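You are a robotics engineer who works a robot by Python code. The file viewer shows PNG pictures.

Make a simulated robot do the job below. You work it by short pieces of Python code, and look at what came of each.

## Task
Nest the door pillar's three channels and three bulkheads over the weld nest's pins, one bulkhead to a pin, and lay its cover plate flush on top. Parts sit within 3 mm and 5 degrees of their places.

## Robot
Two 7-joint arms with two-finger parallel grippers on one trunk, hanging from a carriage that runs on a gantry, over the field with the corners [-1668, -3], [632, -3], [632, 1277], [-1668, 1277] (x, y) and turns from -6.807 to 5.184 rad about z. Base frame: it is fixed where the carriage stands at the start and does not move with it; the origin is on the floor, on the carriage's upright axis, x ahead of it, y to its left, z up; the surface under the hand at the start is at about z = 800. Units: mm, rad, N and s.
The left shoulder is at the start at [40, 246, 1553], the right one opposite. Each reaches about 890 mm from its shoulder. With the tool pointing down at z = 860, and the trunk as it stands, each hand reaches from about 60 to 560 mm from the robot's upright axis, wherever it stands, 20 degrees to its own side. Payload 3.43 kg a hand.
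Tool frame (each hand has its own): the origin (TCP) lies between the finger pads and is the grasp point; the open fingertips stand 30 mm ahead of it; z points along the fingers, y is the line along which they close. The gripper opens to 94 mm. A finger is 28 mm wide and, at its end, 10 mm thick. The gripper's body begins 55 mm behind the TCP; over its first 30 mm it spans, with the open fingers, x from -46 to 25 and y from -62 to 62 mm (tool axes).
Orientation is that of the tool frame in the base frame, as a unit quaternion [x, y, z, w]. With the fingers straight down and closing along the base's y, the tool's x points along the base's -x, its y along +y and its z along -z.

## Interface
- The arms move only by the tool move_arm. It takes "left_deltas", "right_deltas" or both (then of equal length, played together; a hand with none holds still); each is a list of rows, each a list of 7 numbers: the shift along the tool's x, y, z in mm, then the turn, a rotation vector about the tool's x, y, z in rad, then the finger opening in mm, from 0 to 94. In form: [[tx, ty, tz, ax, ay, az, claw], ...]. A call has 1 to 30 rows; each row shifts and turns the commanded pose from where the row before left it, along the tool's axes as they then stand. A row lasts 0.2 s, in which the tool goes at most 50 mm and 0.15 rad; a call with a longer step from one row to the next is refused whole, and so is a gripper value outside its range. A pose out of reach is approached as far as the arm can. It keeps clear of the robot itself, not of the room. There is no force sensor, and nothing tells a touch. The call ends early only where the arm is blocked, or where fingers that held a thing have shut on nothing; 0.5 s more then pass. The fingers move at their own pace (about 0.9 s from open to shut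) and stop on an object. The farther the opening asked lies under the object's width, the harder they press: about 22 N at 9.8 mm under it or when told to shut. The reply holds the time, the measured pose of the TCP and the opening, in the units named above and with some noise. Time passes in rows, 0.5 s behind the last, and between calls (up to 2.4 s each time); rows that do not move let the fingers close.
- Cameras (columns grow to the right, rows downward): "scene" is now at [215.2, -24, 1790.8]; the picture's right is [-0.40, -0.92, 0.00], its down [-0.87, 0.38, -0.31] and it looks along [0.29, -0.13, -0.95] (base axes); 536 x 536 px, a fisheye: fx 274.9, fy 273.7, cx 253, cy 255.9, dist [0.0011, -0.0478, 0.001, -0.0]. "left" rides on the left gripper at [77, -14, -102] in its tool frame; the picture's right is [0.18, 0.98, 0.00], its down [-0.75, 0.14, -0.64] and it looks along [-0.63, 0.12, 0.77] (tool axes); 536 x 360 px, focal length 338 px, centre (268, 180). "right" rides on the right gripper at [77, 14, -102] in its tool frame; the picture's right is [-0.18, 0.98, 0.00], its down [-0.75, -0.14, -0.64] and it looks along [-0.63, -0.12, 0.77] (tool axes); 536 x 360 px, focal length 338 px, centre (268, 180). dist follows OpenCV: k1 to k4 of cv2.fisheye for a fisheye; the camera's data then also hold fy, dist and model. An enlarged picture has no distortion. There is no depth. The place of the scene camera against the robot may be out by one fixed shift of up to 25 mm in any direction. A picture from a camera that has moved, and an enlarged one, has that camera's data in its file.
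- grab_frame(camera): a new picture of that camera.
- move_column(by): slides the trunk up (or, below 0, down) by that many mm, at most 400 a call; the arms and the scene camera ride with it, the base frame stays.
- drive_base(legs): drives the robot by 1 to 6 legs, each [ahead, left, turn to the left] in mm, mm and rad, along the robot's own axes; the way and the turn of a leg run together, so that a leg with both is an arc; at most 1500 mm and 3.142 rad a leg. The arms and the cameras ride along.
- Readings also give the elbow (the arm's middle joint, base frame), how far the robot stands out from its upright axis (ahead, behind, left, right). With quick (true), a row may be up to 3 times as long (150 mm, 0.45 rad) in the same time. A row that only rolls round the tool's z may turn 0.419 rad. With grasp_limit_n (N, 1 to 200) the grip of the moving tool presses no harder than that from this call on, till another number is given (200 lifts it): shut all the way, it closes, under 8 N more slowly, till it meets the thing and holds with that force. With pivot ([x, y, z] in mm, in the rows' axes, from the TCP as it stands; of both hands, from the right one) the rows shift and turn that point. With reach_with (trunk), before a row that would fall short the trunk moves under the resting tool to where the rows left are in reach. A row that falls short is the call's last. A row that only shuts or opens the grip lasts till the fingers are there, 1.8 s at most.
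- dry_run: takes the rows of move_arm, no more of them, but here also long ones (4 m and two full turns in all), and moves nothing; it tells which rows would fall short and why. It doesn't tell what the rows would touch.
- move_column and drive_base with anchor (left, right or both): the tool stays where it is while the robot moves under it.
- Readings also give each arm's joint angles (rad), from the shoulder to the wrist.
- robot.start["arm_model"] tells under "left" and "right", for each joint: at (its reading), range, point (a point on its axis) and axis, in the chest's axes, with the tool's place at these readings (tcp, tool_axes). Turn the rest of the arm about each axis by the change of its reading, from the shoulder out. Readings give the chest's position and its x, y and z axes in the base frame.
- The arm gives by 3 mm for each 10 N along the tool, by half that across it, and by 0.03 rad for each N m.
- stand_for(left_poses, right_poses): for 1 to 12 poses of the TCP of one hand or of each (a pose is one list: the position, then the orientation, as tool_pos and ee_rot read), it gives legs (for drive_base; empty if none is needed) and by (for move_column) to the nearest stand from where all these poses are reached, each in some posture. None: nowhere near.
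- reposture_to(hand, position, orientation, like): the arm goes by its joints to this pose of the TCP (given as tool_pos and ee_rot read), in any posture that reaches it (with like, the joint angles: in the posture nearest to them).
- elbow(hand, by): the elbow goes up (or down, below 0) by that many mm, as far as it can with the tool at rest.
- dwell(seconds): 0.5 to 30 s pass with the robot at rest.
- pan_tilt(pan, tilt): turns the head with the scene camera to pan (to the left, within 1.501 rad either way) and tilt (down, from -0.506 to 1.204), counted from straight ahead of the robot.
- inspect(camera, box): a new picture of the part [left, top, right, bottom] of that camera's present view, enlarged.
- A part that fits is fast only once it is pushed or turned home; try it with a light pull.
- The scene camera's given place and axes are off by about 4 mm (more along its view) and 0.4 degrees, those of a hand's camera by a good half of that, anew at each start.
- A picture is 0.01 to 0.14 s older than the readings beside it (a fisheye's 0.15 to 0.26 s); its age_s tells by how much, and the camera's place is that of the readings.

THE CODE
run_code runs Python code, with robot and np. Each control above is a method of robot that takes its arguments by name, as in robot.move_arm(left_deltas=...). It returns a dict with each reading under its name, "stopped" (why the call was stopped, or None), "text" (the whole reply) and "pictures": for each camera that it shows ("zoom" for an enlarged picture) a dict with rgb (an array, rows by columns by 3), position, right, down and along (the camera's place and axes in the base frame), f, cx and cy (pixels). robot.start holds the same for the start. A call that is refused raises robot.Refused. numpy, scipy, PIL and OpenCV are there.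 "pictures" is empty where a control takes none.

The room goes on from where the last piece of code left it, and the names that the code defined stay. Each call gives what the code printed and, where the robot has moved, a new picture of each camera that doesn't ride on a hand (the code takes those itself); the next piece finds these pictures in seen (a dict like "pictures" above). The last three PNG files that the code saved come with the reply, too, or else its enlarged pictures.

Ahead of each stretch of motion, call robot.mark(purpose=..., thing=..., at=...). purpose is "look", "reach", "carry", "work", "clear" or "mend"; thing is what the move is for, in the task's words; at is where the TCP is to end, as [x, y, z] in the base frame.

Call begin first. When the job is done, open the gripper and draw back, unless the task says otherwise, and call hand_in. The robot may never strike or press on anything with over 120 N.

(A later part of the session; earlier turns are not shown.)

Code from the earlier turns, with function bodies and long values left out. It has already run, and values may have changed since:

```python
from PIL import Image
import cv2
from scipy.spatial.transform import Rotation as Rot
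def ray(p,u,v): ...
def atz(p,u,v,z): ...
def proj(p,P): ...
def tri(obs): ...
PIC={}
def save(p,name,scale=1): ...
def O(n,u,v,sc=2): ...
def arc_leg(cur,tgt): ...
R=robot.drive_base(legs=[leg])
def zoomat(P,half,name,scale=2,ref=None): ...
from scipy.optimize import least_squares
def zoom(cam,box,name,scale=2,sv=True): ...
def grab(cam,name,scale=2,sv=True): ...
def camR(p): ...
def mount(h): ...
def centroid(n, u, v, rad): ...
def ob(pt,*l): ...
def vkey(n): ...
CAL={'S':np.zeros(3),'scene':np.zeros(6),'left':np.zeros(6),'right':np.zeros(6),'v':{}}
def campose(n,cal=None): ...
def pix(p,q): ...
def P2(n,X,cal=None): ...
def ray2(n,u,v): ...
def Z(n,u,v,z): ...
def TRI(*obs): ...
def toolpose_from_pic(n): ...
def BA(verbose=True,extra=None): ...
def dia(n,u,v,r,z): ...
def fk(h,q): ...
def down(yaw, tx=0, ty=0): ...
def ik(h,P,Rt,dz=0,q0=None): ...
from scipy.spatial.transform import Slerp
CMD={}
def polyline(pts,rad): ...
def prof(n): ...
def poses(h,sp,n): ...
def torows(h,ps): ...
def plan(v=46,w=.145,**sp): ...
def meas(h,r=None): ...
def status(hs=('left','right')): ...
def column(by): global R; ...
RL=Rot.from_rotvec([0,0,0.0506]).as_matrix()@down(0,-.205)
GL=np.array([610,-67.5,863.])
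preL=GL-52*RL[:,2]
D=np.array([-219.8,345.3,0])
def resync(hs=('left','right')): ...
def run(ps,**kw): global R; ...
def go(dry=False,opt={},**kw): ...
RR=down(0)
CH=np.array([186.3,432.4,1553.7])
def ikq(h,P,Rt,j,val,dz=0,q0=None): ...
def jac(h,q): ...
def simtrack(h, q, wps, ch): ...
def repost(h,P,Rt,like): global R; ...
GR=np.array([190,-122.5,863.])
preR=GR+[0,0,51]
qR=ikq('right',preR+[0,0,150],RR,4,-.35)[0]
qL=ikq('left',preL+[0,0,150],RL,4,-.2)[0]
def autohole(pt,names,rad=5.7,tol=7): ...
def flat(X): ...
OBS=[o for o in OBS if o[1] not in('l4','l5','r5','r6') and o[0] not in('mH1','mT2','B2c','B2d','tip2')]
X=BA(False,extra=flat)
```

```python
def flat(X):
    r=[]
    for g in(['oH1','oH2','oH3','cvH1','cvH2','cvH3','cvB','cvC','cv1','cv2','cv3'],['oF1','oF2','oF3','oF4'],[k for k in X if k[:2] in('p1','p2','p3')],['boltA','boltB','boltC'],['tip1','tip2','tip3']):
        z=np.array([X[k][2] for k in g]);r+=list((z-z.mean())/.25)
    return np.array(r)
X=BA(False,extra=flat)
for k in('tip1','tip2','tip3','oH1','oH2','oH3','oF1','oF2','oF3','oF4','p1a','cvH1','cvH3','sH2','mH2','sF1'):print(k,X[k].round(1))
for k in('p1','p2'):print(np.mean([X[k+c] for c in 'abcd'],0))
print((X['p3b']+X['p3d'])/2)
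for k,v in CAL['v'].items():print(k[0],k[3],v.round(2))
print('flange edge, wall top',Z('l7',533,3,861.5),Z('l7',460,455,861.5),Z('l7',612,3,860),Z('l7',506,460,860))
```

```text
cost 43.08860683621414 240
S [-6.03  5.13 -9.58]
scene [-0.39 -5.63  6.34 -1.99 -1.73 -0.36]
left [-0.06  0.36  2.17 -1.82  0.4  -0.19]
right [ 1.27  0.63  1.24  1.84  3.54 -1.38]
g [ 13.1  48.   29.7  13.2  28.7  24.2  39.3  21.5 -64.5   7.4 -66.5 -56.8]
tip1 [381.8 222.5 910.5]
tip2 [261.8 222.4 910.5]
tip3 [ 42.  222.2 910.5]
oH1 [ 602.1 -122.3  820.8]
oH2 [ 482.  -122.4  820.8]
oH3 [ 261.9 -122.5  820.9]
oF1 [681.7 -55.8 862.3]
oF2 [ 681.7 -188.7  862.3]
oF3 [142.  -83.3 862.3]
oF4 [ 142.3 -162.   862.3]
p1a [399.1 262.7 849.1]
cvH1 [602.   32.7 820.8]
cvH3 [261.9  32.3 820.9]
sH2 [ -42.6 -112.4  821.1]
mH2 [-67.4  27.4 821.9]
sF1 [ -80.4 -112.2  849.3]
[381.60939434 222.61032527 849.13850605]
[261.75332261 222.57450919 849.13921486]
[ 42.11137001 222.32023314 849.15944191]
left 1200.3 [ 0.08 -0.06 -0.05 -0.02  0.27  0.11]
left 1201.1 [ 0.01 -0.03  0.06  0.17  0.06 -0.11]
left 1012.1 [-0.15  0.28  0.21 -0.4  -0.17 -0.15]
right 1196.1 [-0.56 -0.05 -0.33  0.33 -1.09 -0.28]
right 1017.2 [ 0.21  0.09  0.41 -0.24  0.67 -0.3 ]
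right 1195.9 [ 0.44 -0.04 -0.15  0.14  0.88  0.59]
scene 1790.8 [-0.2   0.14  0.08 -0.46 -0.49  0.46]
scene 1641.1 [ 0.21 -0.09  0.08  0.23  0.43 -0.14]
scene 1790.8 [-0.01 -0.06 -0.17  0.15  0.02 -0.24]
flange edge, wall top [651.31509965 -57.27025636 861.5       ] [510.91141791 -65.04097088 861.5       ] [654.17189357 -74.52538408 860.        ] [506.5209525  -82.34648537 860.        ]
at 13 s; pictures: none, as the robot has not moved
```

```python
PINS=np.array([[381.8,222.5],[261.8,222.45],[41.9,222.3]]);ZPAD=849.3;ZTIP=910.5
def grip(opt={},**g):
    run({h:[(CMD[h]['p'],CMD[h]['R'],x)] for h,x in g.items()},**opt)
GL=np.array([610,-67.6,863.]);GR=np.array([190,-122.7,862.5])
robot.mark(purpose='reach',thing='outer channel',at=GL.tolist())
go(left=dict(p=GL),right=dict(p=GR),v=18)
grab('left','l8',sv=False);grab('right','r9',sv=False)
grip(left=0,right=0)
grab('left','l9');grab('right','r10');zoomat([410,-120,850],95,'d1')
def hole(n,P,rad=5.7):
    P=np.array(P,float);uv=P2(n,P);ring=P2(n,[P+[rad*np.cos(a),rad*np.sin(a),0] for a in np.linspace(0,6.28,16)])
    r=np.linalg.norm(ring-uv,axis=1).max();u,v,rr=centroid(n,*uv,r)
    return Z(n,u,v,P[2]).round(2),np.round([u,v,rr/r],2)
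for n in('l8','l9','d1'): print(n,hole(n,X['oH1']))
print(hole('d1',X['oH2']),hole('d1',X['oH3']))
```

```text
4 rows; dry: every row is in reach
t 14.7 stopped None chest [187.3, 433.3, 1403.2]
left [610.9 -67.6 864.1] err [0.9 0.  1.1] rot err [ 0.0004  0.0029 -0.0026] gap 38.2 q [0.204, 0.056, 0.443, 1.367, -0.246, -1.382, -1.74] elb [470.2, 300.6, 1078.8]
right [ 190.2 -122.5  862.5] err [0.2 0.2 0. ] rot err [ 0.004  0.    -0.002] gap 94.0 q [0.578, -0.213, -0.377, 0.792, -0.222, -1.403, 2.238] elb [26.7, 184.2, 1143.6]
["left joints allow a turn about the tool's z of: [3.142, -6.283]", "right joints allow a turn about the tool's z of: [1.396, -6.283]"]
t 15.8 stopped None chest [187.2, 433.3, 1403.3]
left [611.  -66.2 865. ] err [1.  1.4 2. ] rot err [-0.0075  0.0009 -0.0004] gap 19.3 q [0.201, 0.052, 0.445, 1.375, -0.248, -1.381, -1.742] elb [469.0, 300.8, 1079.5]
right [ 190.1 -122.8  862.7] err [ 0.1 -0.1  0.2] rot err [ 0.     0.    -0.004] gap 89.2 q [0.576, -0.211, -0.377, 0.798, -0.222, -1.401, 2.238] elb [28.7, 187.0, 1143.2]
["left joints allow a turn about the tool's z of: [3.142, -6.283]", "right joints allow a turn about the tool's z of: [1.396, -6.283]"]
l8 (array([ 607.06, -131.3 ,  820.85]), array([735.46, 250.91,   0.94]))
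l9 (array([ 602.64, -123.12,  820.85]), array([694.47, 259.54,   0.76]))
d1 (array([ 602.49, -121.87,  820.85]), array([421.55, 608.52,   0.79]))
(array([ 482.46, -121.72,  820.83]), array([578.71, 548.98,   0.89])) (array([ 262.37, -121.05,  820.87]), array([853.48, 445.37,   0.92]))
at 16 s; pictures: scene, l9.png, r10.png, d1.png
```

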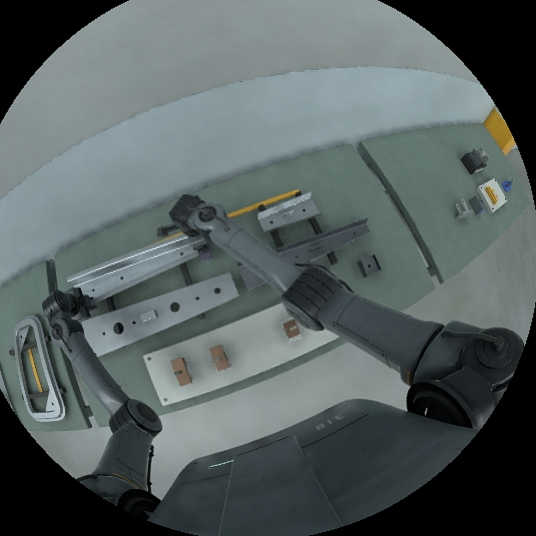

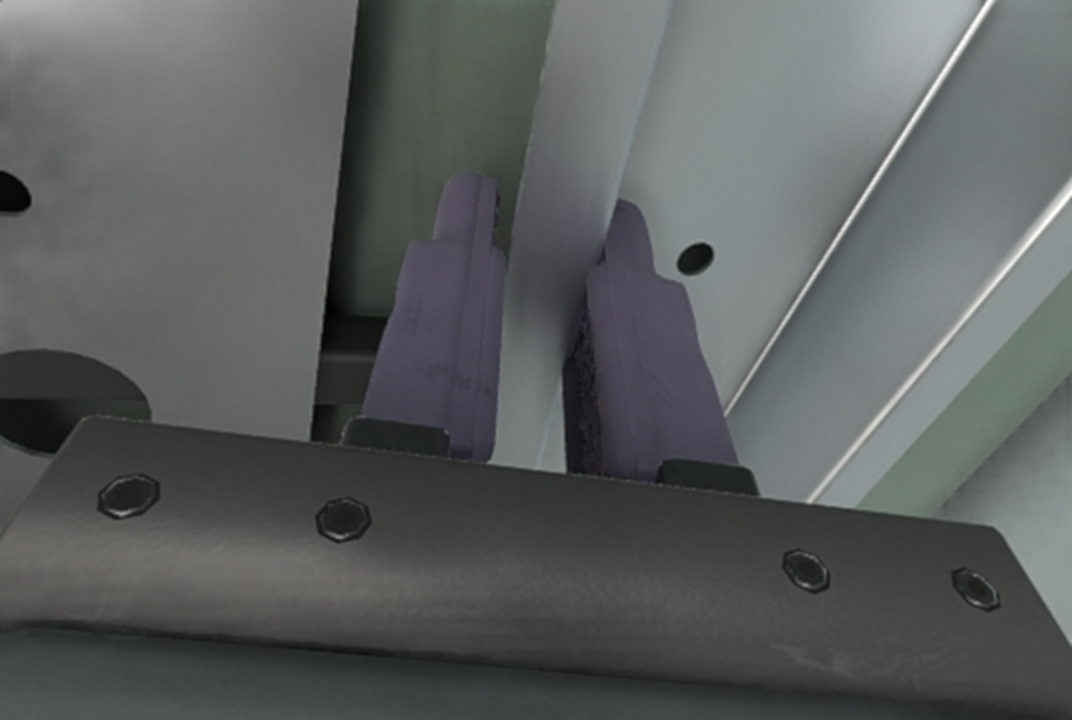

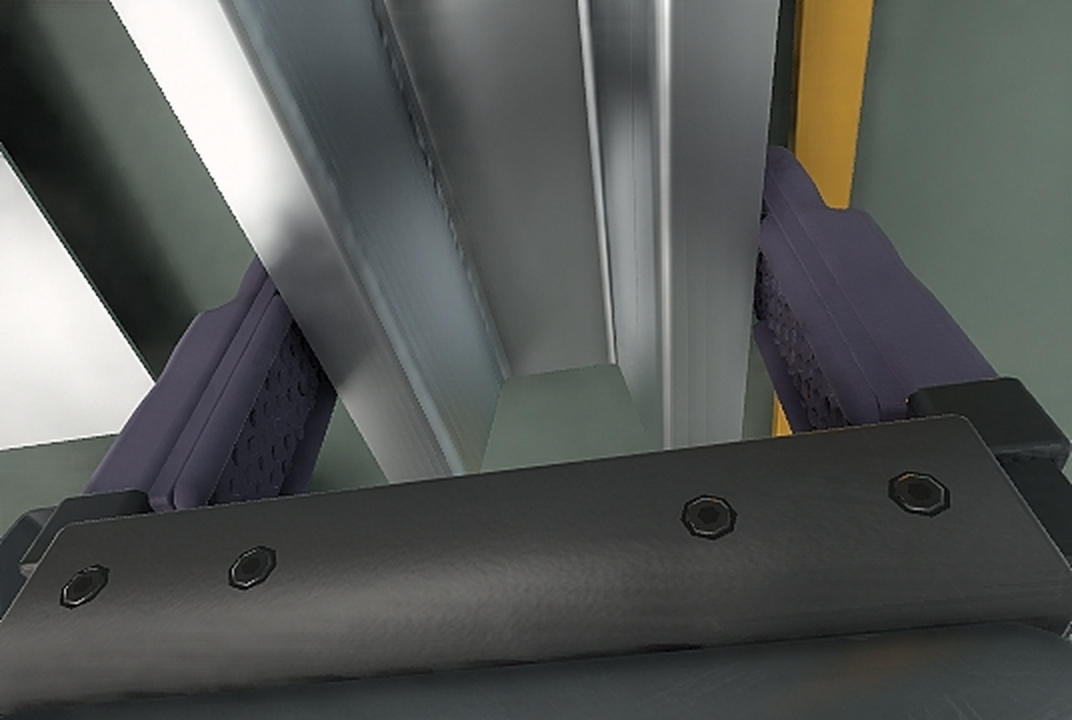

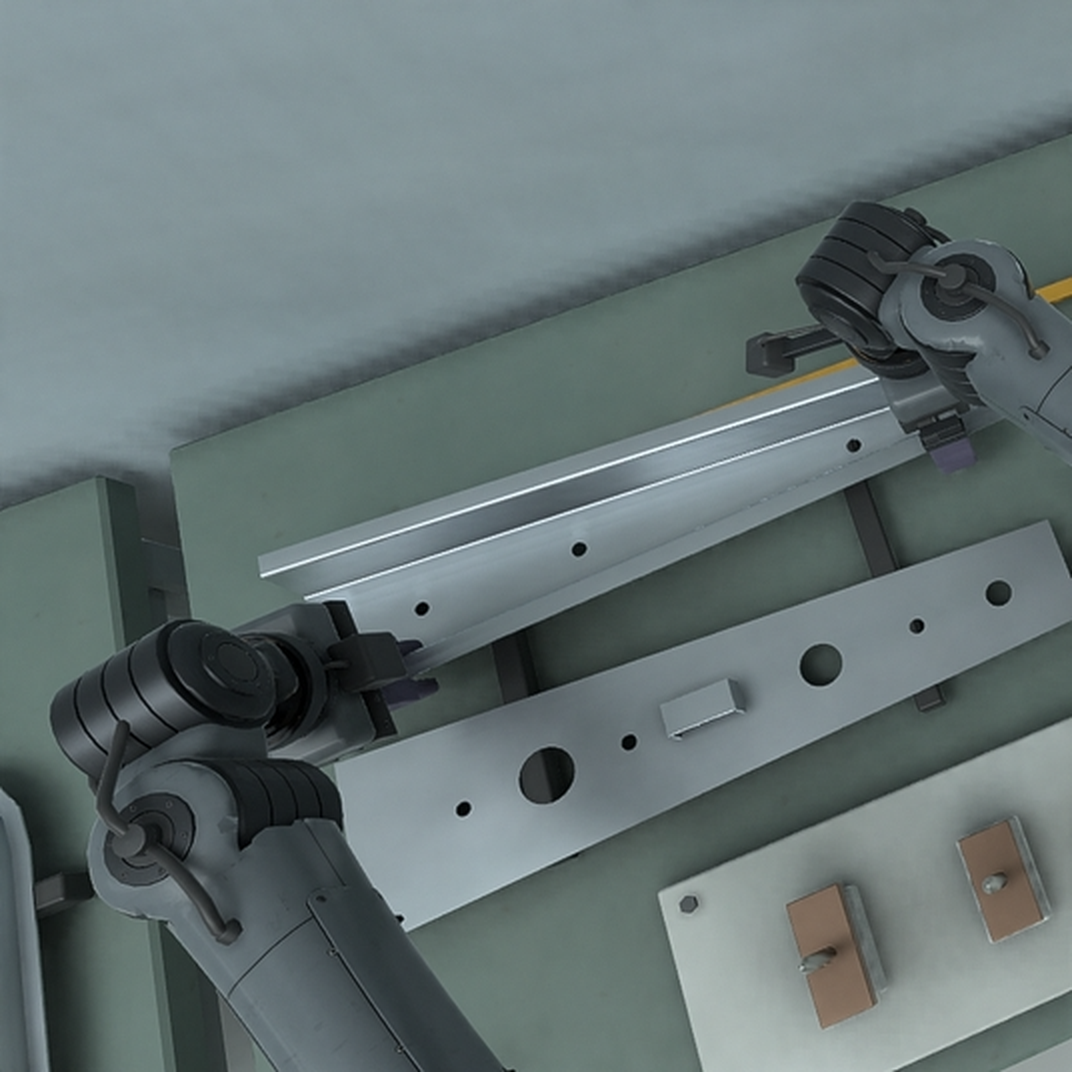

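```python
D=np.array([-220.4,344.3,0])
robot.mark(purpose='carry',thing='outer channel',at=(GL+D+[0,0,29]).tolist())
column(110)
grab('left','l10');grab('right','r11');zoomat([410,-120,960],95,'d2')
for k in('oH1','oH2','oH3'): print(hole('d2',X[k]+[0,0,109]))
print(hole('l10',X['oH1']+[0,0,109]))
```

```text
t 17.1 stopped the held thing left the tool; the commanded pose is now the measured one chest [185.4, 433.4, 1436.7]
left [610.4 -67.8 905.8] err [  0.4  -0.2 -67.2] rot err [-0.0075 -0.      0.0097] gap 15.7 q [0.206, 0.047, 0.443, 1.395, -0.213, -1.401, -1.759] elb [463.4, 301.6, 1112.6]
right [ 190.1 -120.2  902.2] err [  0.1   2.5 -70.3] rot err [0.006 0.    0.002] gap 46.5 q [0.572, -0.209, -0.372, 0.822, -0.25, -1.426, 2.253] elb [27.9, 186.4, 1177.2]
(array([ 601.96, -122.27,  929.85]), array([420.02, 626.95,   0.54]))
(array([ 482.08, -123.29,  929.83]), array([585.56, 563.51,   0.57]))
(array([ 263.07, -123.99,  929.87]), array([872.53, 455.01,   0.66]))
(array([ 600.08, -124.49,  929.85]), array([808.71, 461.15,   0.93]))
at 18 s; pictures: scene, l10.png, r11.png, d2.png
```

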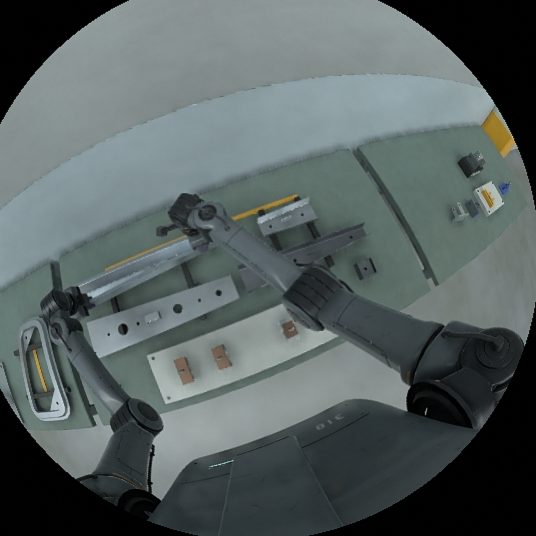

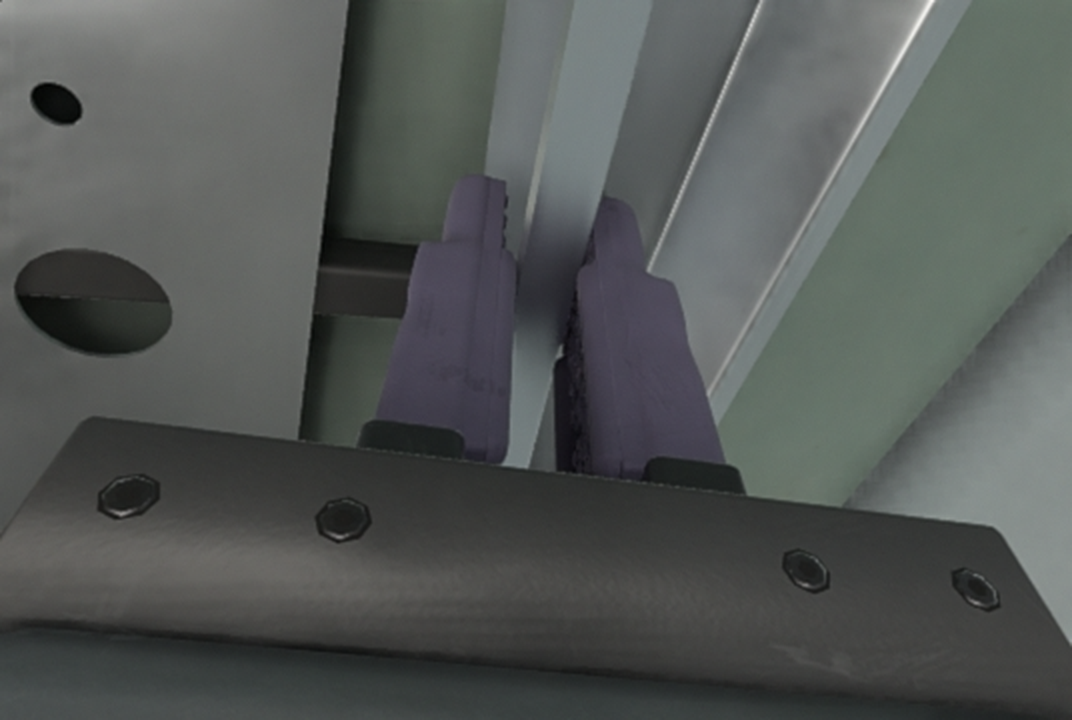

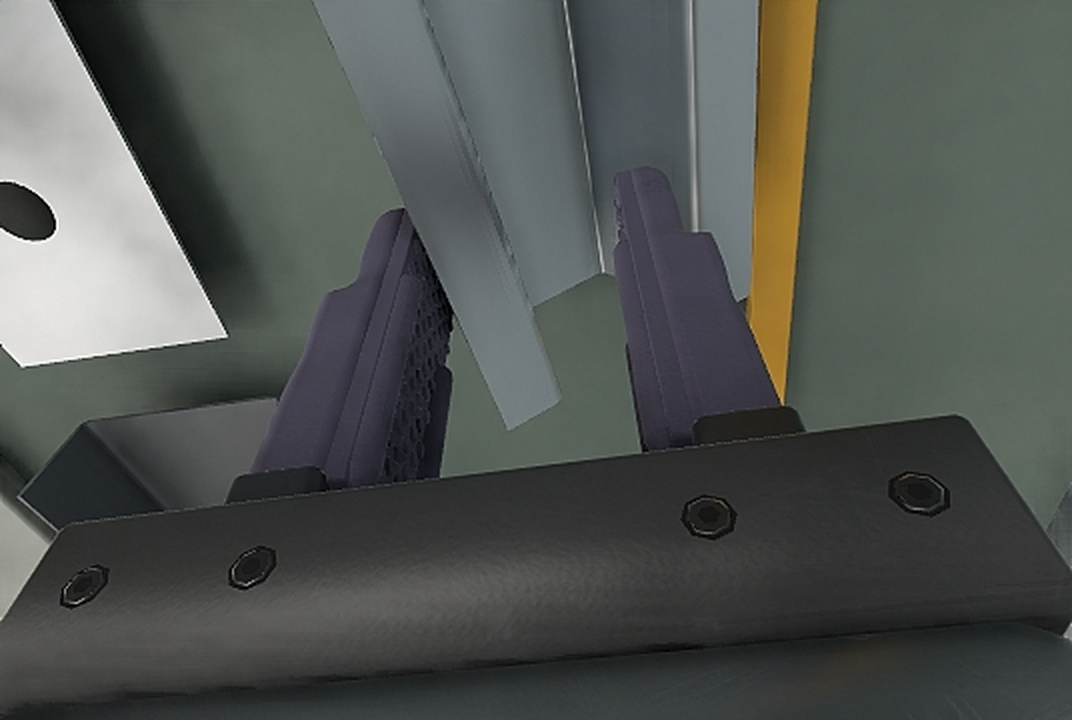

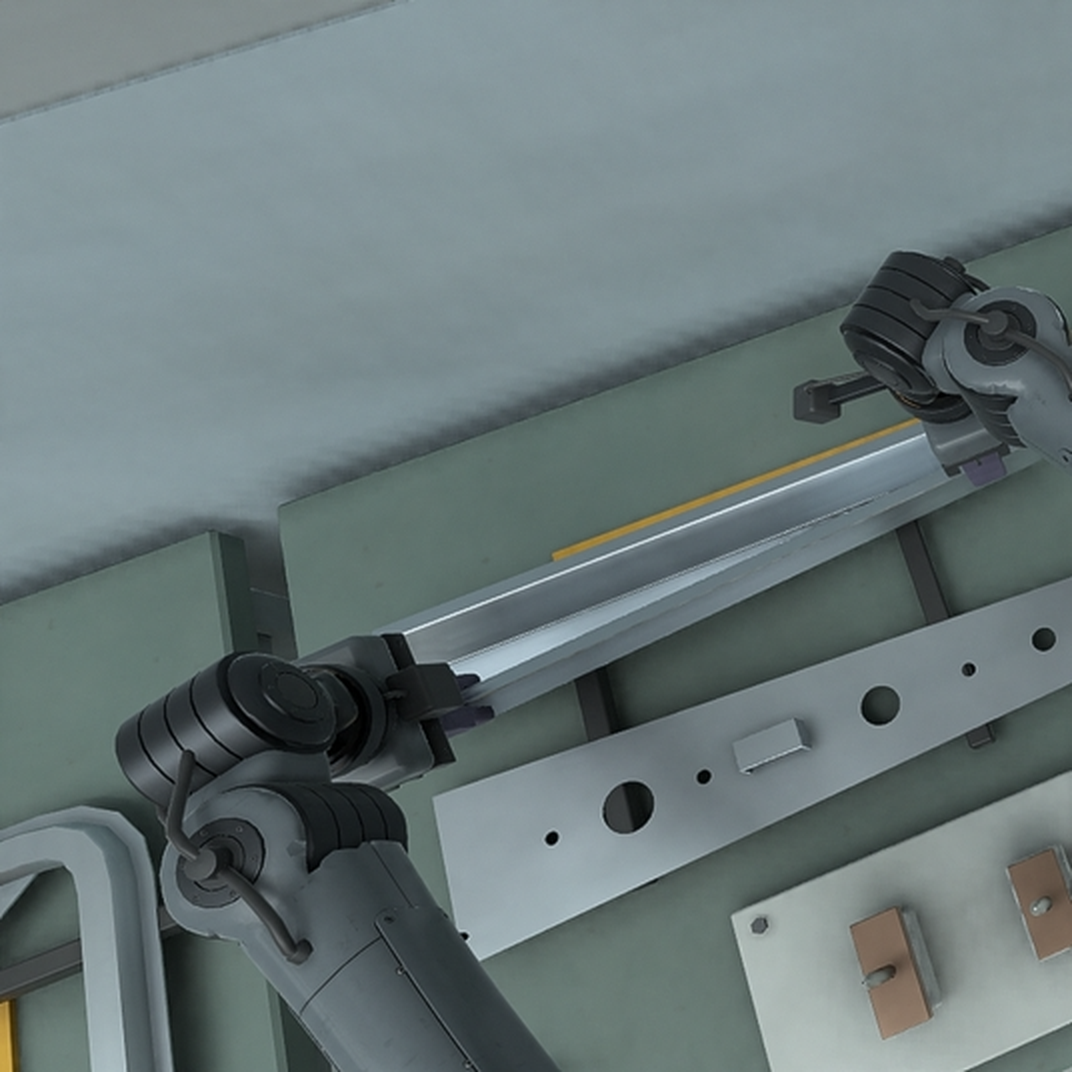

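```python
resync()
print(R['text'])
grab('left','l10',sv=False);grab('right','r11',sv=False);zoomat([410,-120,860],85,'d3')
# outer channel model, origin at hole 2 on the floor's top
def oline(k,sg):
    a,b,z={'F':(39.35,66.45,41.4),'T':(23.5,51.2,40.2),'W':(15,41.6,.6)}[k]
    return np.array([[-340,sg*a,z],[200,sg*b,z]])
def overlay(n,lines,name,pts=[]):
    im=np.array(Image.fromarray(PIC[n]['rgb']).resize((PIC[n]['rgb'].shape[1]*2,PIC[n]['rgb'].shape[0]*2),Image.LANCZOS))
    Rc,pos=campose(n)
    for L in lines:
        L=np.array(L,float);S=np.concatenate([np.linspace(L[i],L[i+1],60 if len(L)<6 else 2) for i in range(len(L)-1)]);S=S[(S-pos)@Rc[:,2]>20]
        if len(S)>1: cv2.polylines(im,[np.clip(P2(n,S)*8,-1e5,1e5).round().astype(np.int32)],False,(255,40,40),1,cv2.LINE_AA,3)
    for P in pts: cv2.drawMarker(im,tuple(int(round(x)) for x in P2(n,P)),(0,255,0),cv2.MARKER_CROSS,12,1)
    save(im,name)
def lineres(n,u,v,L):
    o,d=ray2(n,u,v);c=np.cross(d,L[1]-L[0]);return (L[0]-o)@c/np.linalg.norm(c)
def ptres(n,u,v,P):
    o,d=ray2(n,u,v);return np.cross(P-o,d)
def tf(x,L): return Rot.from_rotvec(x[3:]).apply(L)+x[:3]
def f(x):
    r=[*ptres('r11',509,430,tf(x,oline('F',1))[0]),*ptres('r11',603,272,tf(x,oline('W',-1))[0])]
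    for n,u,v,k,sg in[('r11',313,1,'F',1),('r11',565,1,'W',-1),('r11',689,1,'T',-1),('r11',758,1,'F',-1),('r11',696,228,'T',-1),('l10',762,1,'W',-1),('l10',650,270,'W',-1),('l10',933,1,'T',-1),('l10',971,1,'F',-1),('l10',722,425,'F',-1),('l10',574,1,'F',1)]:
        r.append(lineres(n,u,v,tf(x,oline(k,sg))))
    return r
so=least_squares(f,[482,-122,840,.5,0,0]);xo=so.x;print(xo.round(3),so.fun.round(1))
for k in 'FTW':
    for sg in(1,-1):print(k,sg,tf(xo,oline(k,sg)).round(1).tolist())
print('left TCP in part frame',Rot.from_rotvec(xo[3:]).inv().apply(CMD['left']['p']-xo[:3]),'was',GL-X['oH2'])
LS=[tf(xo,oline(k,sg)) for k in 'FTW' for sg in(1,-1)]
overlay('d3',LS,'d3');overlay('l10',LS,'o1');overlay('r11',LS,'o2')
```

```text
resync left [610.4 -67.8 905.8] [609.9 -69.5 907.5] [ 0.0031 -0.0006 -0.006 ]
resync right [ 190.1 -120.2  902.2] [ 190.9 -122.2  903.2] [ 0.0003 -0.0015 -0.0101]
time: 17.1
left_tool_pos: [610.4, -67.8, 905.8]
left_ee_rot: [0.994, 0.03, 0.003, 0.106]
left_finger_gap: 15.7
left_joint angles: [0.206, 0.047, 0.443, 1.395, -0.213, -1.401, -1.759]
left_elbow: [463.4, 301.6, 1112.6]
right_tool_pos: [190.1, -120.2, 902.2]
right_ee_rot: [1.0, 0.001, 0.0, -0.003]
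right_finger_gap: 46.5
right_joint angles: [0.572, -0.209, -0.372, 0.822, -0.25, -1.426, 2.253]
right_elbow: [27.9, 186.4, 1177.2]
trunk travel left (down, up): [-590.0, 191.0]
robot x, y, heading: [183.4, 433.9, -1.55]
stands out: [609.0, 94.0, 518.0, 314.0]
chest position: [185.4, 433.4, 1436.7]
chest axes: [[0.0169, -0.9999, -0.001], [0.9999, 0.0169, -0.0003], [0.0003, -0.001, 1.0]]
head pan, tilt: [-0.41, 1.251]
stopped: the held thing left the tool; the commanded pose is now the measured one
[ 484.469 -108.791  836.797    0.463   -0.02     0.051] [-0.8  0.6  0.9 -0.3 -0.7  0.2 -0.1  0.5  1.1  0.4  0.5 -0.7 -1.5  1.8  0.8 -1.6  0.1]
F 1 [[142.6, -107.2, 881.0], [680.3, -59.0, 909.5]]
F -1 [[146.8, -177.5, 846.0], [687.4, -177.8, 850.3]]
T 1 [[143.4, -120.8, 872.9], [681.2, -72.1, 901.6]]
T -1 [[145.9, -162.8, 852.0], [686.6, -163.6, 856.0]]
W 1 [[144.2, -110.7, 833.7], [682.0, -63.0, 861.9]]
W -1 [[145.8, -137.5, 820.3], [686.4, -137.4, 824.9]]
left TCP in part frame [129.41292513  60.30839061  43.65675069] was [127.95948053  54.7882328   42.16793253]
at 18 s; pictures: d3.png, o1.png, o2.png
```

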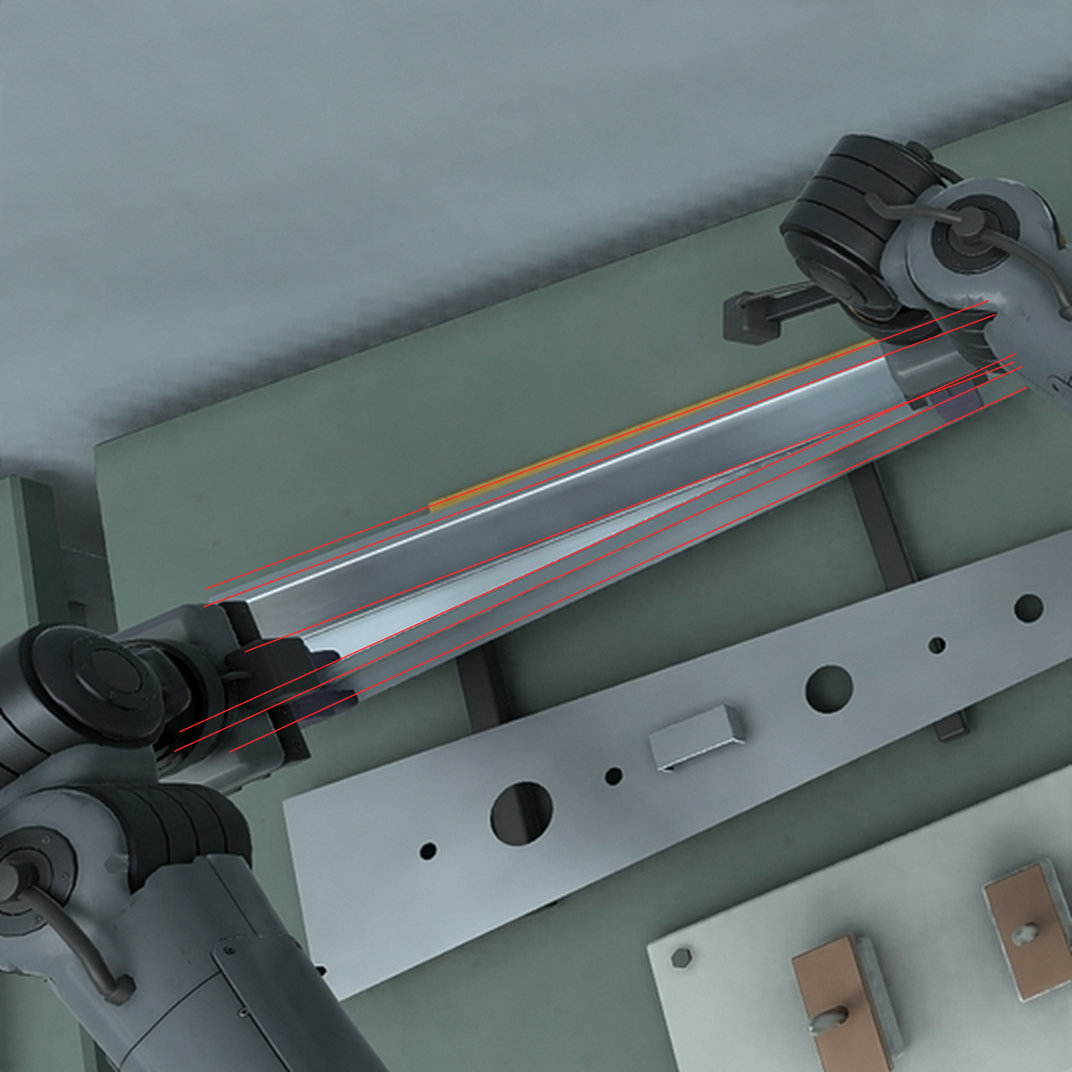

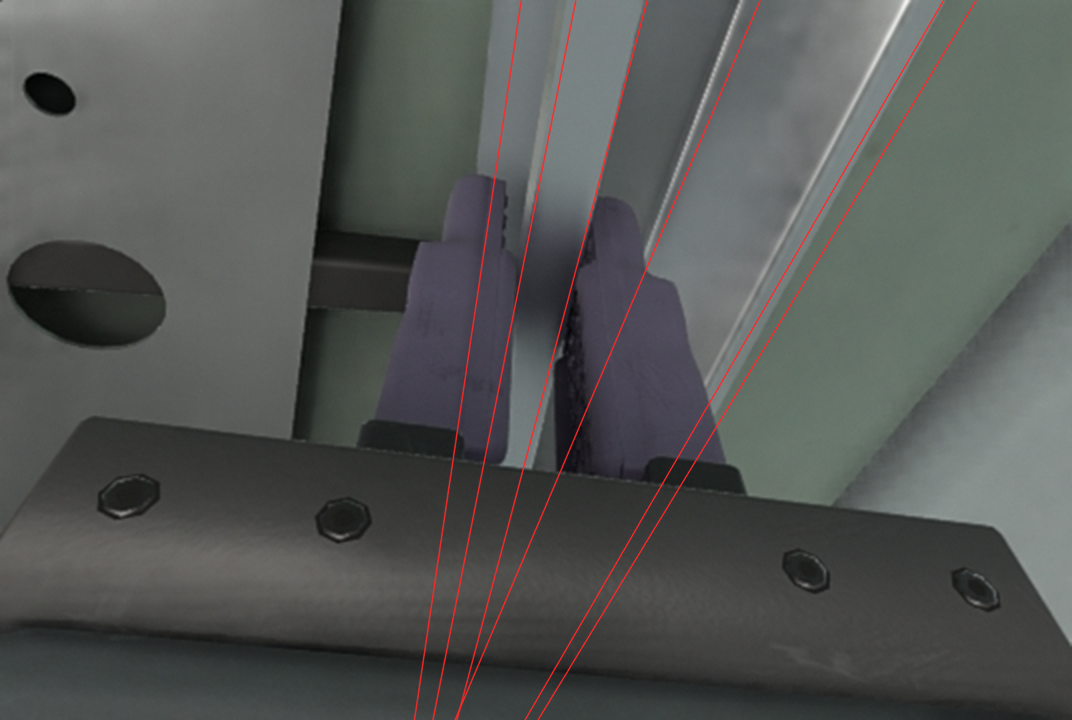

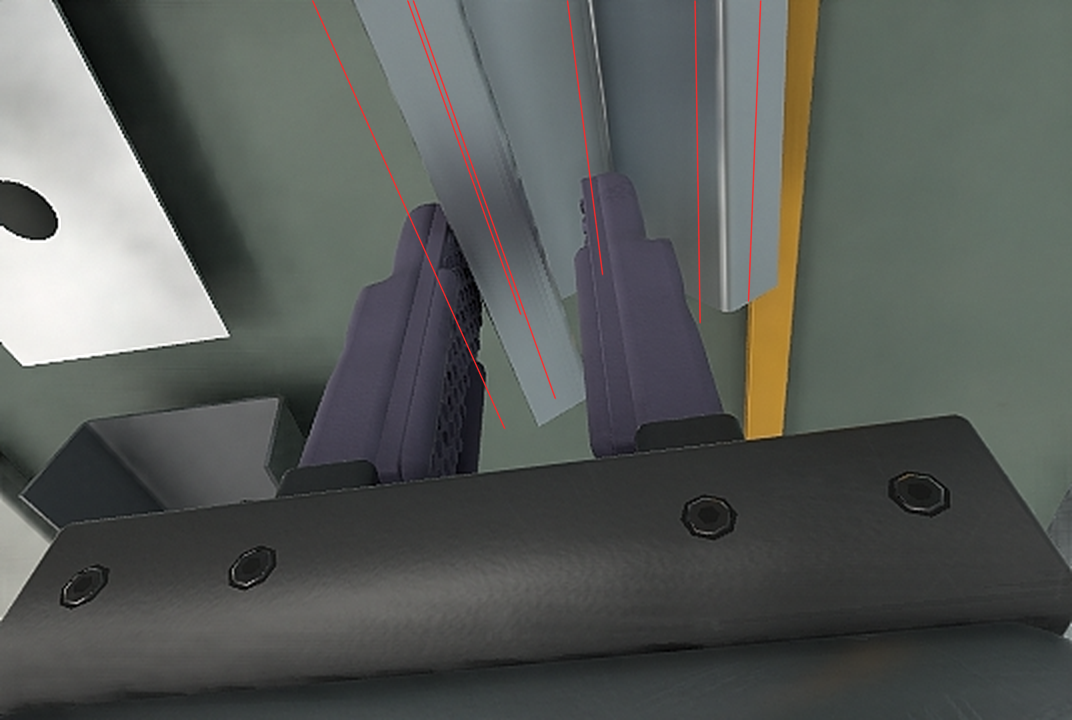

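```python
print('cal check',hole('l10',X['cvH1']),hole('d3',X['cvH1']),hole('d3',X['cvH3']),Z('r11',24,366,820.85),X['cv3'])
def f(x):
    r=[*ptres('r11',541,425,tf(x,oline('F',1))[0]),*ptres('r11',778,286,tf(x,oline('F',-1))[0]),*ptres('r11',727,310,tf(x,oline('T',-1))[0])]
    for n,u,v,k,sg in[('r11',355,1,'F',1),('r11',589,1,'W',-1),('r11',720,1,'T',-1),('r11',789,1,'F',-1),('l10',740,1,'W',-1),('l10',647,250,'W',-1),('l10',903,1,'T',-1),('l10',940,1,'F',-1),('l10',717,405,'F',-1),('l10',562,1,'F',1)]:
        r.append(lineres(n,u,v,tf(x,oline(k,sg))))
    for n,u,v,k,sg in[('d3',250,601,'T',-1),('d3',883,360,'T',-1),('d3',300,640,'W',-1)]:
        r.append(lineres(n,u,v,tf(x,oline(k,sg))))
    return r
so=least_squares(f,xo);xo=so.x;print(xo.round(3),so.fun.round(1))
for k in 'FTW':
    for sg in(1,-1):print(k,sg,tf(xo,oline(k,sg)).round(1).tolist())
for n in('l10','r11'):print(toolpose_from_pic(n)[1],Rot.from_matrix(toolpose_from_pic(n)[0]@(RL if n[0]=='l' else RR).T).as_rotvec())
print(PIC['d3']['position'])
print('left TCP in part frame',Rot.from_rotvec(xo[3:]).inv().apply(toolpose_from_pic('l10')[1]-xo[:3]))
zoom('left',[190,70,370,240],'l11');zoomat([600,-80,880],28,'d4');zoomat([210,-120,860],28,'d5')
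```

```text
cal check (array([602.56,  31.49, 820.82]), array([49.36, 93.74,  0.72])) (array([602.63,  33.01, 820.82]), array([427.7 , 850.98,   0.82])) (array([262.44,  33.12, 820.9 ]), array([936.66, 645.02,   0.96])) [141.97500576  71.16526277 820.85      ] [141.96504142  71.51609716 820.89287099]
[ 481.077 -108.703  833.076    0.496   -0.017    0.073] [ 0.2  1.1 -0.  -1.9 -0.3  1.5 -0.7 -0.2  0.6  1.2 -0.2 -0.1 -1.8 -1.3 -2.6  1.6  0.4 -0.9 -0.9  1.8  6.   0.3]
F 1 [[139.1, -116.4, 876.5], [675.6, -56.9, 907.9]]
F -1 [[145.0, -185.4, 839.1], [685.5, -173.5, 844.8]]
T 1 [[140.3, -129.7, 867.9], [676.8, -69.7, 899.6]]
T -1 [[143.8, -170.9, 845.6], [684.4, -159.5, 851.0]]
W 1 [[140.9, -118.3, 829.0], [677.4, -59.3, 860.2]]
W -1 [[143.1, -144.6, 814.8], [683.6, -132.3, 820.7]]
[609.92530275 -69.4920101  907.51074568] [-0.01059335  0.00058366  0.01575506]
[ 190.87698416 -122.15168717  903.19457675] [0.00567325 0.0014909  0.01211286]
[ 165.7  217.5 1674.8]
left TCP in part frame [133.64383338  60.12605292  46.94703214]
at 18 s; pictures: l11.png, d4.png, d5.png
```

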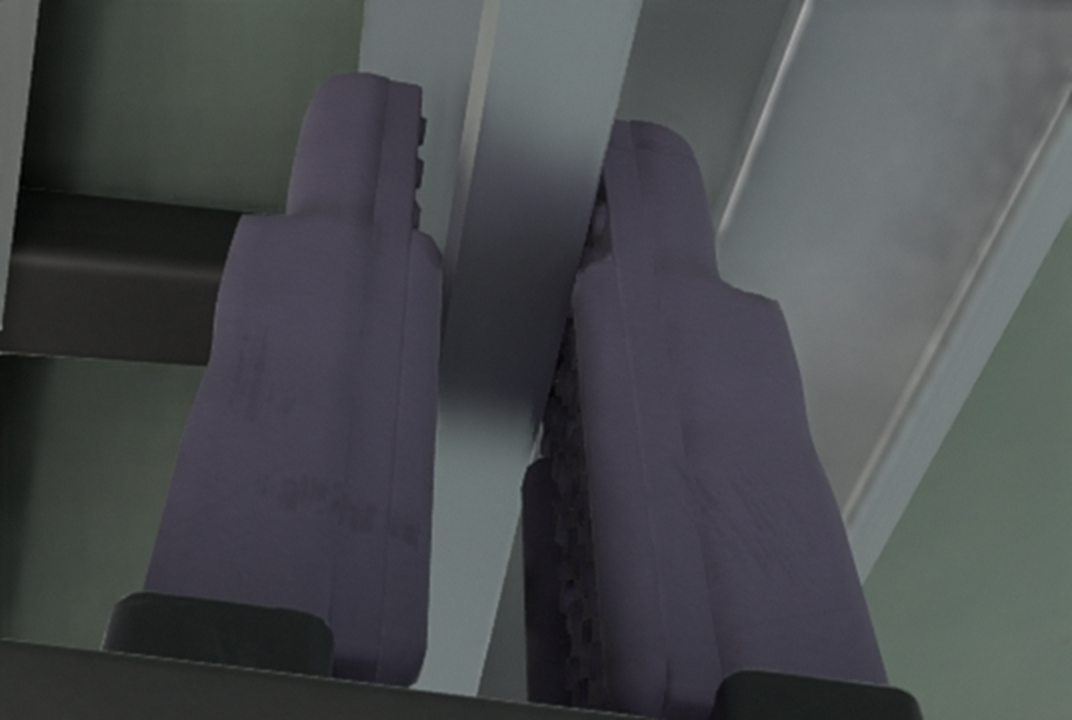

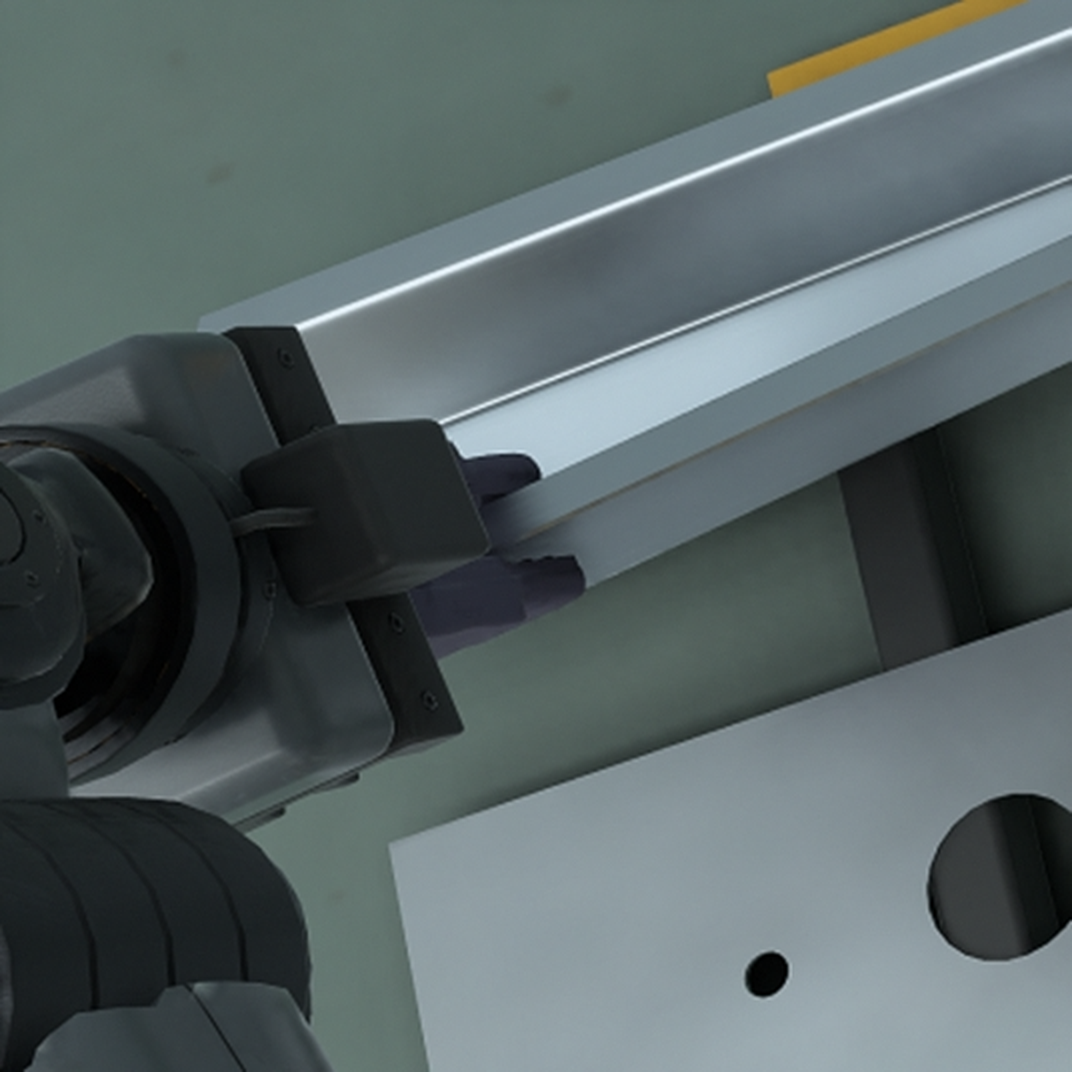

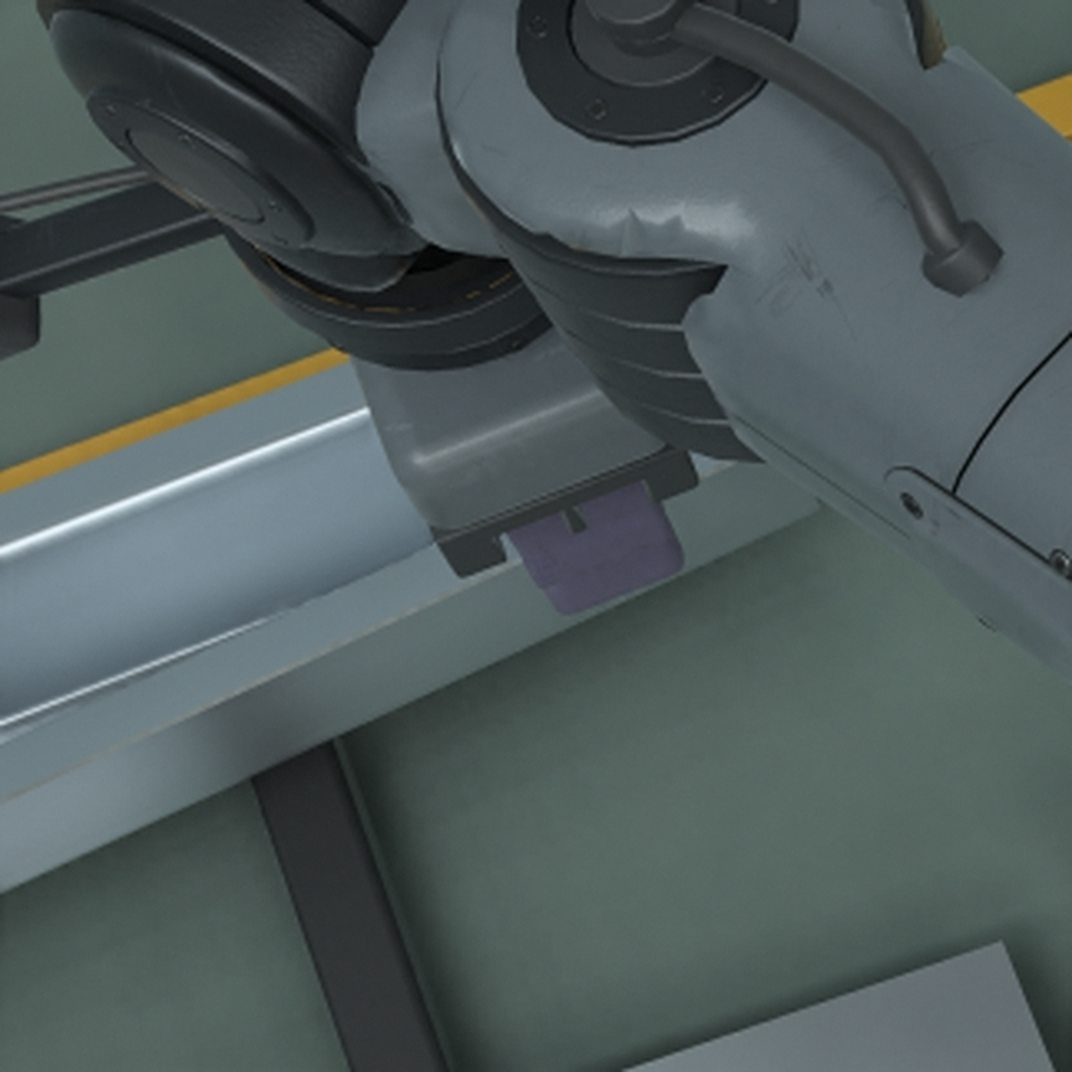

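```python
def wallgrip(xp,sg,lean=.16):
    # pose in the part frame (origin hole 2, floor top); sg=+1 near wall
    half=39.35+(xp+340)*27.1/540
    return np.array([xp,sg*(half-8.2),42.0]),Rot.from_rotvec([0,0,sg*0.0502]).as_matrix()@down(0,-sg*lean)
H2=X['oH2'].copy();D=np.array([-220.2,344.8,0])
for dz in(-220,-240):
  for h,xg,sg,q5 in(('left',590,-1,-.1),('right',240,1,-.3),('right',240,1,-.5),('right',290,1,-.4)):
    G,Rr=wallgrip(xg-482,sg);G=G+H2
    q=ikq(h,G,Rr,4,q5,dz)[0];print(dz,h,xg,q)
    simtrack(h,q,[(G+D*.5+[0,0,105],Rr,dz+105),(G+D+[0,0,105],Rr,dz+105),(G+D+[0,0,30],Rr,dz+105)],CH)
for h,xg,sg in(('left',590,-1),('right',240,1)):
    G,Rr=wallgrip(xg-482,sg);G=G+H2
    simtrack(h,R[h+'_joint angles'],[(G+[0,0,110],Rr,-116),(G+D*.5+[0,0,105],Rr,-121),(G+D+[0,0,105],Rr,-121),(G+D+[0,0,30],Rr,-121)],CH)
```

```text
-220 left 590 [ 0.797  0.195  0.127  0.639 -0.1   -1.606 -1.769]
   left [480.  -4. 968.] -115 [ 0.13  0.01  0.11  1.67 -0.09 -1.95 -1.66] minq2 0.01 err 0.0 [ 440.  323. 1107.]
   left [370. 169. 968.] -115 [-0.38  0.02 -0.19  2.15 -0.1  -1.94 -1.36] minq2 -0.02 err 0.0 [ 431.  493. 1112.]
   left [370. 169. 893.] -115 [-0.38  0.04 -0.19  1.94 -0.1  -1.73 -1.35] minq2 0.02 err 0.0 [ 438.  493. 1112.]
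-220 right 240 [ 0.429 -0.171 -0.562  1.231 -0.3   -1.545  2.423]
   right [130.  86. 968.] -115 [-0.12  0.11 -0.52  1.98 -0.37 -1.69  2.43] minq2 -0.16 err 0.0 [ -82.  401. 1100.]
   right [ 20. 258. 968.] -115 [-0.61  0.64 -0.5   2.41 -0.35 -1.44  2.68] minq2 0.12 err 0.0 [-251.  523. 1192.]
   right [ 20. 258. 893.] -115 [-0.3   0.81 -0.9   2.18 -0.19 -1.26  2.85] minq2 0.65 err 0.0 [-290.  440. 1194.]
-220 right 240 [ 0.453 -0.167 -0.54   1.206 -0.5   -1.535  2.6  ]
   right [130.  86. 968.] -115 [-0.13  0.05 -0.44  1.96 -0.62 -1.7   2.59] minq2 -0.16 err 0.0 [ -63.  405. 1099.]
   right [ 20. 258. 968.] -115 [-0.63  0.55 -0.39  2.4  -0.66 -1.45  2.85] minq2 0.06 err 0.0 [-228.  536. 1183.]
   right [ 20. 258. 893.] -115 [-0.23  0.84 -0.96  2.18 -0.29 -1.26  2.99] minq2 0.56 err 0.0 [-295.  423. 1196.]
-220 right 290 [ 0.522 -0.243 -0.629  1.069 -0.4   -1.492  2.605]
   right [180.  89. 968.] -115 [-0.04  0.06 -0.62  1.89 -0.5  -1.71  2.65] minq2 -0.23 err 0.0 [ -60.  376. 1099.]
   right [ 70. 261. 968.] -115 [-0.41  0.59 -0.71  2.35 -0.54 -1.55  2.96] minq2 0.07 err 0.0 [-231.  479. 1160.]
   right [ 70. 261. 893.] -115 [-0.09  0.73 -1.14  2.13 -0.22 -1.36  3.  ] minq2 0.59 err 0.0 [-266.  397. 1168.]
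-240 left 590 [ 0.777  0.191  0.139  0.73  -0.1   -1.678 -1.773]
   left [480.  -4. 968.] -135 [ 0.14  0.01  0.11  1.71 -0.08 -2.01 -1.67] minq2 0.01 err 0.0 [ 440.  320. 1087.]
   left [370. 169. 968.] -135 [-0.37  0.01 -0.19  2.2  -0.09 -1.99 -1.37] minq2 -0.02 err 0.0 [ 430.  490. 1091.]
   left [370. 169. 893.] -135 [-0.38  0.03 -0.19  2.   -0.09 -1.78 -1.36] minq2 0.02 err 0.0 [ 437.  494. 1093.]
-240 right 240 [ 0.425 -0.182 -0.544  1.282 -0.3   -1.6    2.408]
   right [130.  86. 968.] -135 [-0.12  0.08 -0.51  2.02 -0.36 -1.74  2.41] minq2 -0.17 err 0.0 [ -73.  403. 1079.]
   right [ 20. 258. 968.] -135 [-0.67  0.56 -0.42  2.46 -0.37 -1.49  2.6 ] minq2 0.10 err 0.0 [-232.  545. 1171.]
   right [ 20. 258. 893.] -135 [-0.36  0.8  -0.8   2.24 -0.29 -1.3   2.88] minq2 0.57 err 0.0 [-287.  454. 1175.]
-240 right 240 [ 0.444 -0.184 -0.51   1.259 -0.5   -1.595  2.577]
   right [130.  86. 968.] -135 [-0.15  0.01 -0.41  2.01 -0.62 -1.76  2.54] minq2 -0.17 err 0.0 [ -50.  409. 1079.]
   right [ 20. 258. 968.] -135 [-0.71  0.42 -0.29  2.46 -0.67 -1.5   2.72] minq2 0.02 err 0.0 [-194.  566. 1162.]
   right [ 20. 258. 893.] -135 [-0.32  0.81 -0.83  2.24 -0.39 -1.3   3.  ] minq2 0.44 err 0.0 [-291.  442. 1175.]
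-240 right 290 [ 0.512 -0.253 -0.604  1.126 -0.4   -1.552  2.587]
   right [180.  89. 968.] -135 [-0.05  0.02 -0.6   1.93 -0.5  -1.76  2.62] minq2 -0.24 err 0.0 [ -50.  380. 1079.]
   right [ 70. 261. 968.] -135 [-0.47  0.53 -0.63  2.41 -0.55 -1.61  2.89] minq2 0.04 err 0.0 [-216.  501. 1138.]
   right [ 70. 261. 893.] -135 [-0.16  0.72 -1.05  2.19 -0.29 -1.4   3.  ] minq2 0.53 err 0.0 [-264.  412. 1148.]
   left [ 590. -176.  973.] -116 [ 0.79  0.2   0.14  0.66 -0.15 -1.63 -1.73] minq2 0.06 err 0.0 [ 508.  140. 1227.]
   left [480.  -4. 968.] -121 [ 0.13 -0.01  0.14  1.68 -0.16 -1.97 -1.62] minq2 -0.01 err 0.0 [ 435.  321. 1101.]
   left [370. 169. 968.] -121 [-0.38 -0.02 -0.15  2.16 -0.17 -1.96 -1.33] minq2 -0.05 err 0.0 [ 419.  493. 1107.]
   left [370. 169. 893.] -121 [-0.38  0.01 -0.16  1.96 -0.18 -1.75 -1.3 ] minq2 -0.02 err 0.0 [ 431.  494. 1107.]
   right [240. -86. 973.] -116 [ 0.42 -0.18 -0.57  1.25 -0.23 -1.56  2.36] minq2 -0.21 err 0.0 [  19.  230. 1147.]
   right [130.  86. 968.] -121 [-0.11  0.12 -0.55  2.   -0.28 -1.7   2.38] minq2 -0.16 err 0.0 [ -85.  400. 1094.]
   right [ 20. 258. 968.] -121 [-0.61  0.65 -0.52  2.42 -0.26 -1.45  2.6 ] minq2 0.14 err 0.0 [-253.  524. 1188.]
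   right [ 20. 258. 893.] -121 [-0.35  0.8  -0.85  2.2  -0.16 -1.28  2.78] minq2 0.65 err 0.0 [-286.  452. 1187.]
at 18 s; pictures: none, as the robot has not moved
```

```python
# commanded pose: the measured one at the stop
CMD['left']['g']=0;CMD['right']['g']=30
pL=CMD['left']['p'].copy();pR=CMD['right']['p'].copy();print(pL,pR)
c=np.array([-134,821.]);a0=np.arctan2(pL[2]-c[1],pL[1]-c[0]);r0=np.hypot(pL[2]-c[1],pL[1]-c[0])
e=np.array([-41,862.5]);a1=np.arctan2(e[1]-c[1],e[0]-c[0]);r1=np.hypot(*(e-c))
RL2=Rot.from_rotvec([0,0,.0502+.07]).as_matrix()@down(0,-.19)
sl=Slerp([0,1],Rot.from_matrix([CMD['left']['R'],RL2]))
pl=[(pL,CMD['left']['R'],0)]*3
for t in prof(7):
    a=a0+(a1-a0)*t;r=r0+(r1-r0)*min(1,t*3)
    pl.append((np.array([pL[0]-1*t,c[0]+r*np.cos(a),c[1]+r*np.sin(a)]),sl(min(t,1)).as_matrix(),0))
pr=[(pR+[0,0,dz],CMD['right']['R'],40) for dz in(0,5,16,24,26,26,26,26,26,26)]
robot.mark(purpose='mend',thing='outer channel (set it flat on its bars again)',at=pl[-1][0].tolist())
run({'left':pl,'right':pr})
grab('left','l12');grab('right','r12');zoomat([410,-110,850],85,'d6')
```

```text
[610.16265137 -68.64600505 906.65537284] [ 190.48849208 -121.17584359  902.69728837]
t 21.1 stopped None chest [187.0, 433.1, 1437.1]
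left [610.5 -42.  864.9] err [ 1.3 -1.   2.4] rot err [ 0.0016 -0.0029 -0.0254] gap 19.1 q [0.143, 0.049, 0.435, 1.354, -0.199, -1.321, -1.733] elb [463.8, 323.3, 1106.5]
right [ 192.  -123.3  931.1] err [ 1.5 -2.1  2.4] rot err [-0.0018  0.0013 -0.0051] gap 39.9 q [0.55, -0.211, -0.356, 0.929, -0.255, -1.517, 2.25] elb [28.2, 195.5, 1169.0]
["left joints allow a turn about the tool's z of: [3.142, -6.283]", "right joints allow a turn about the tool's z of: [1.396, -6.283]"]
at 21 s; pictures: scene, l12.png, r12.png, d6.png
```

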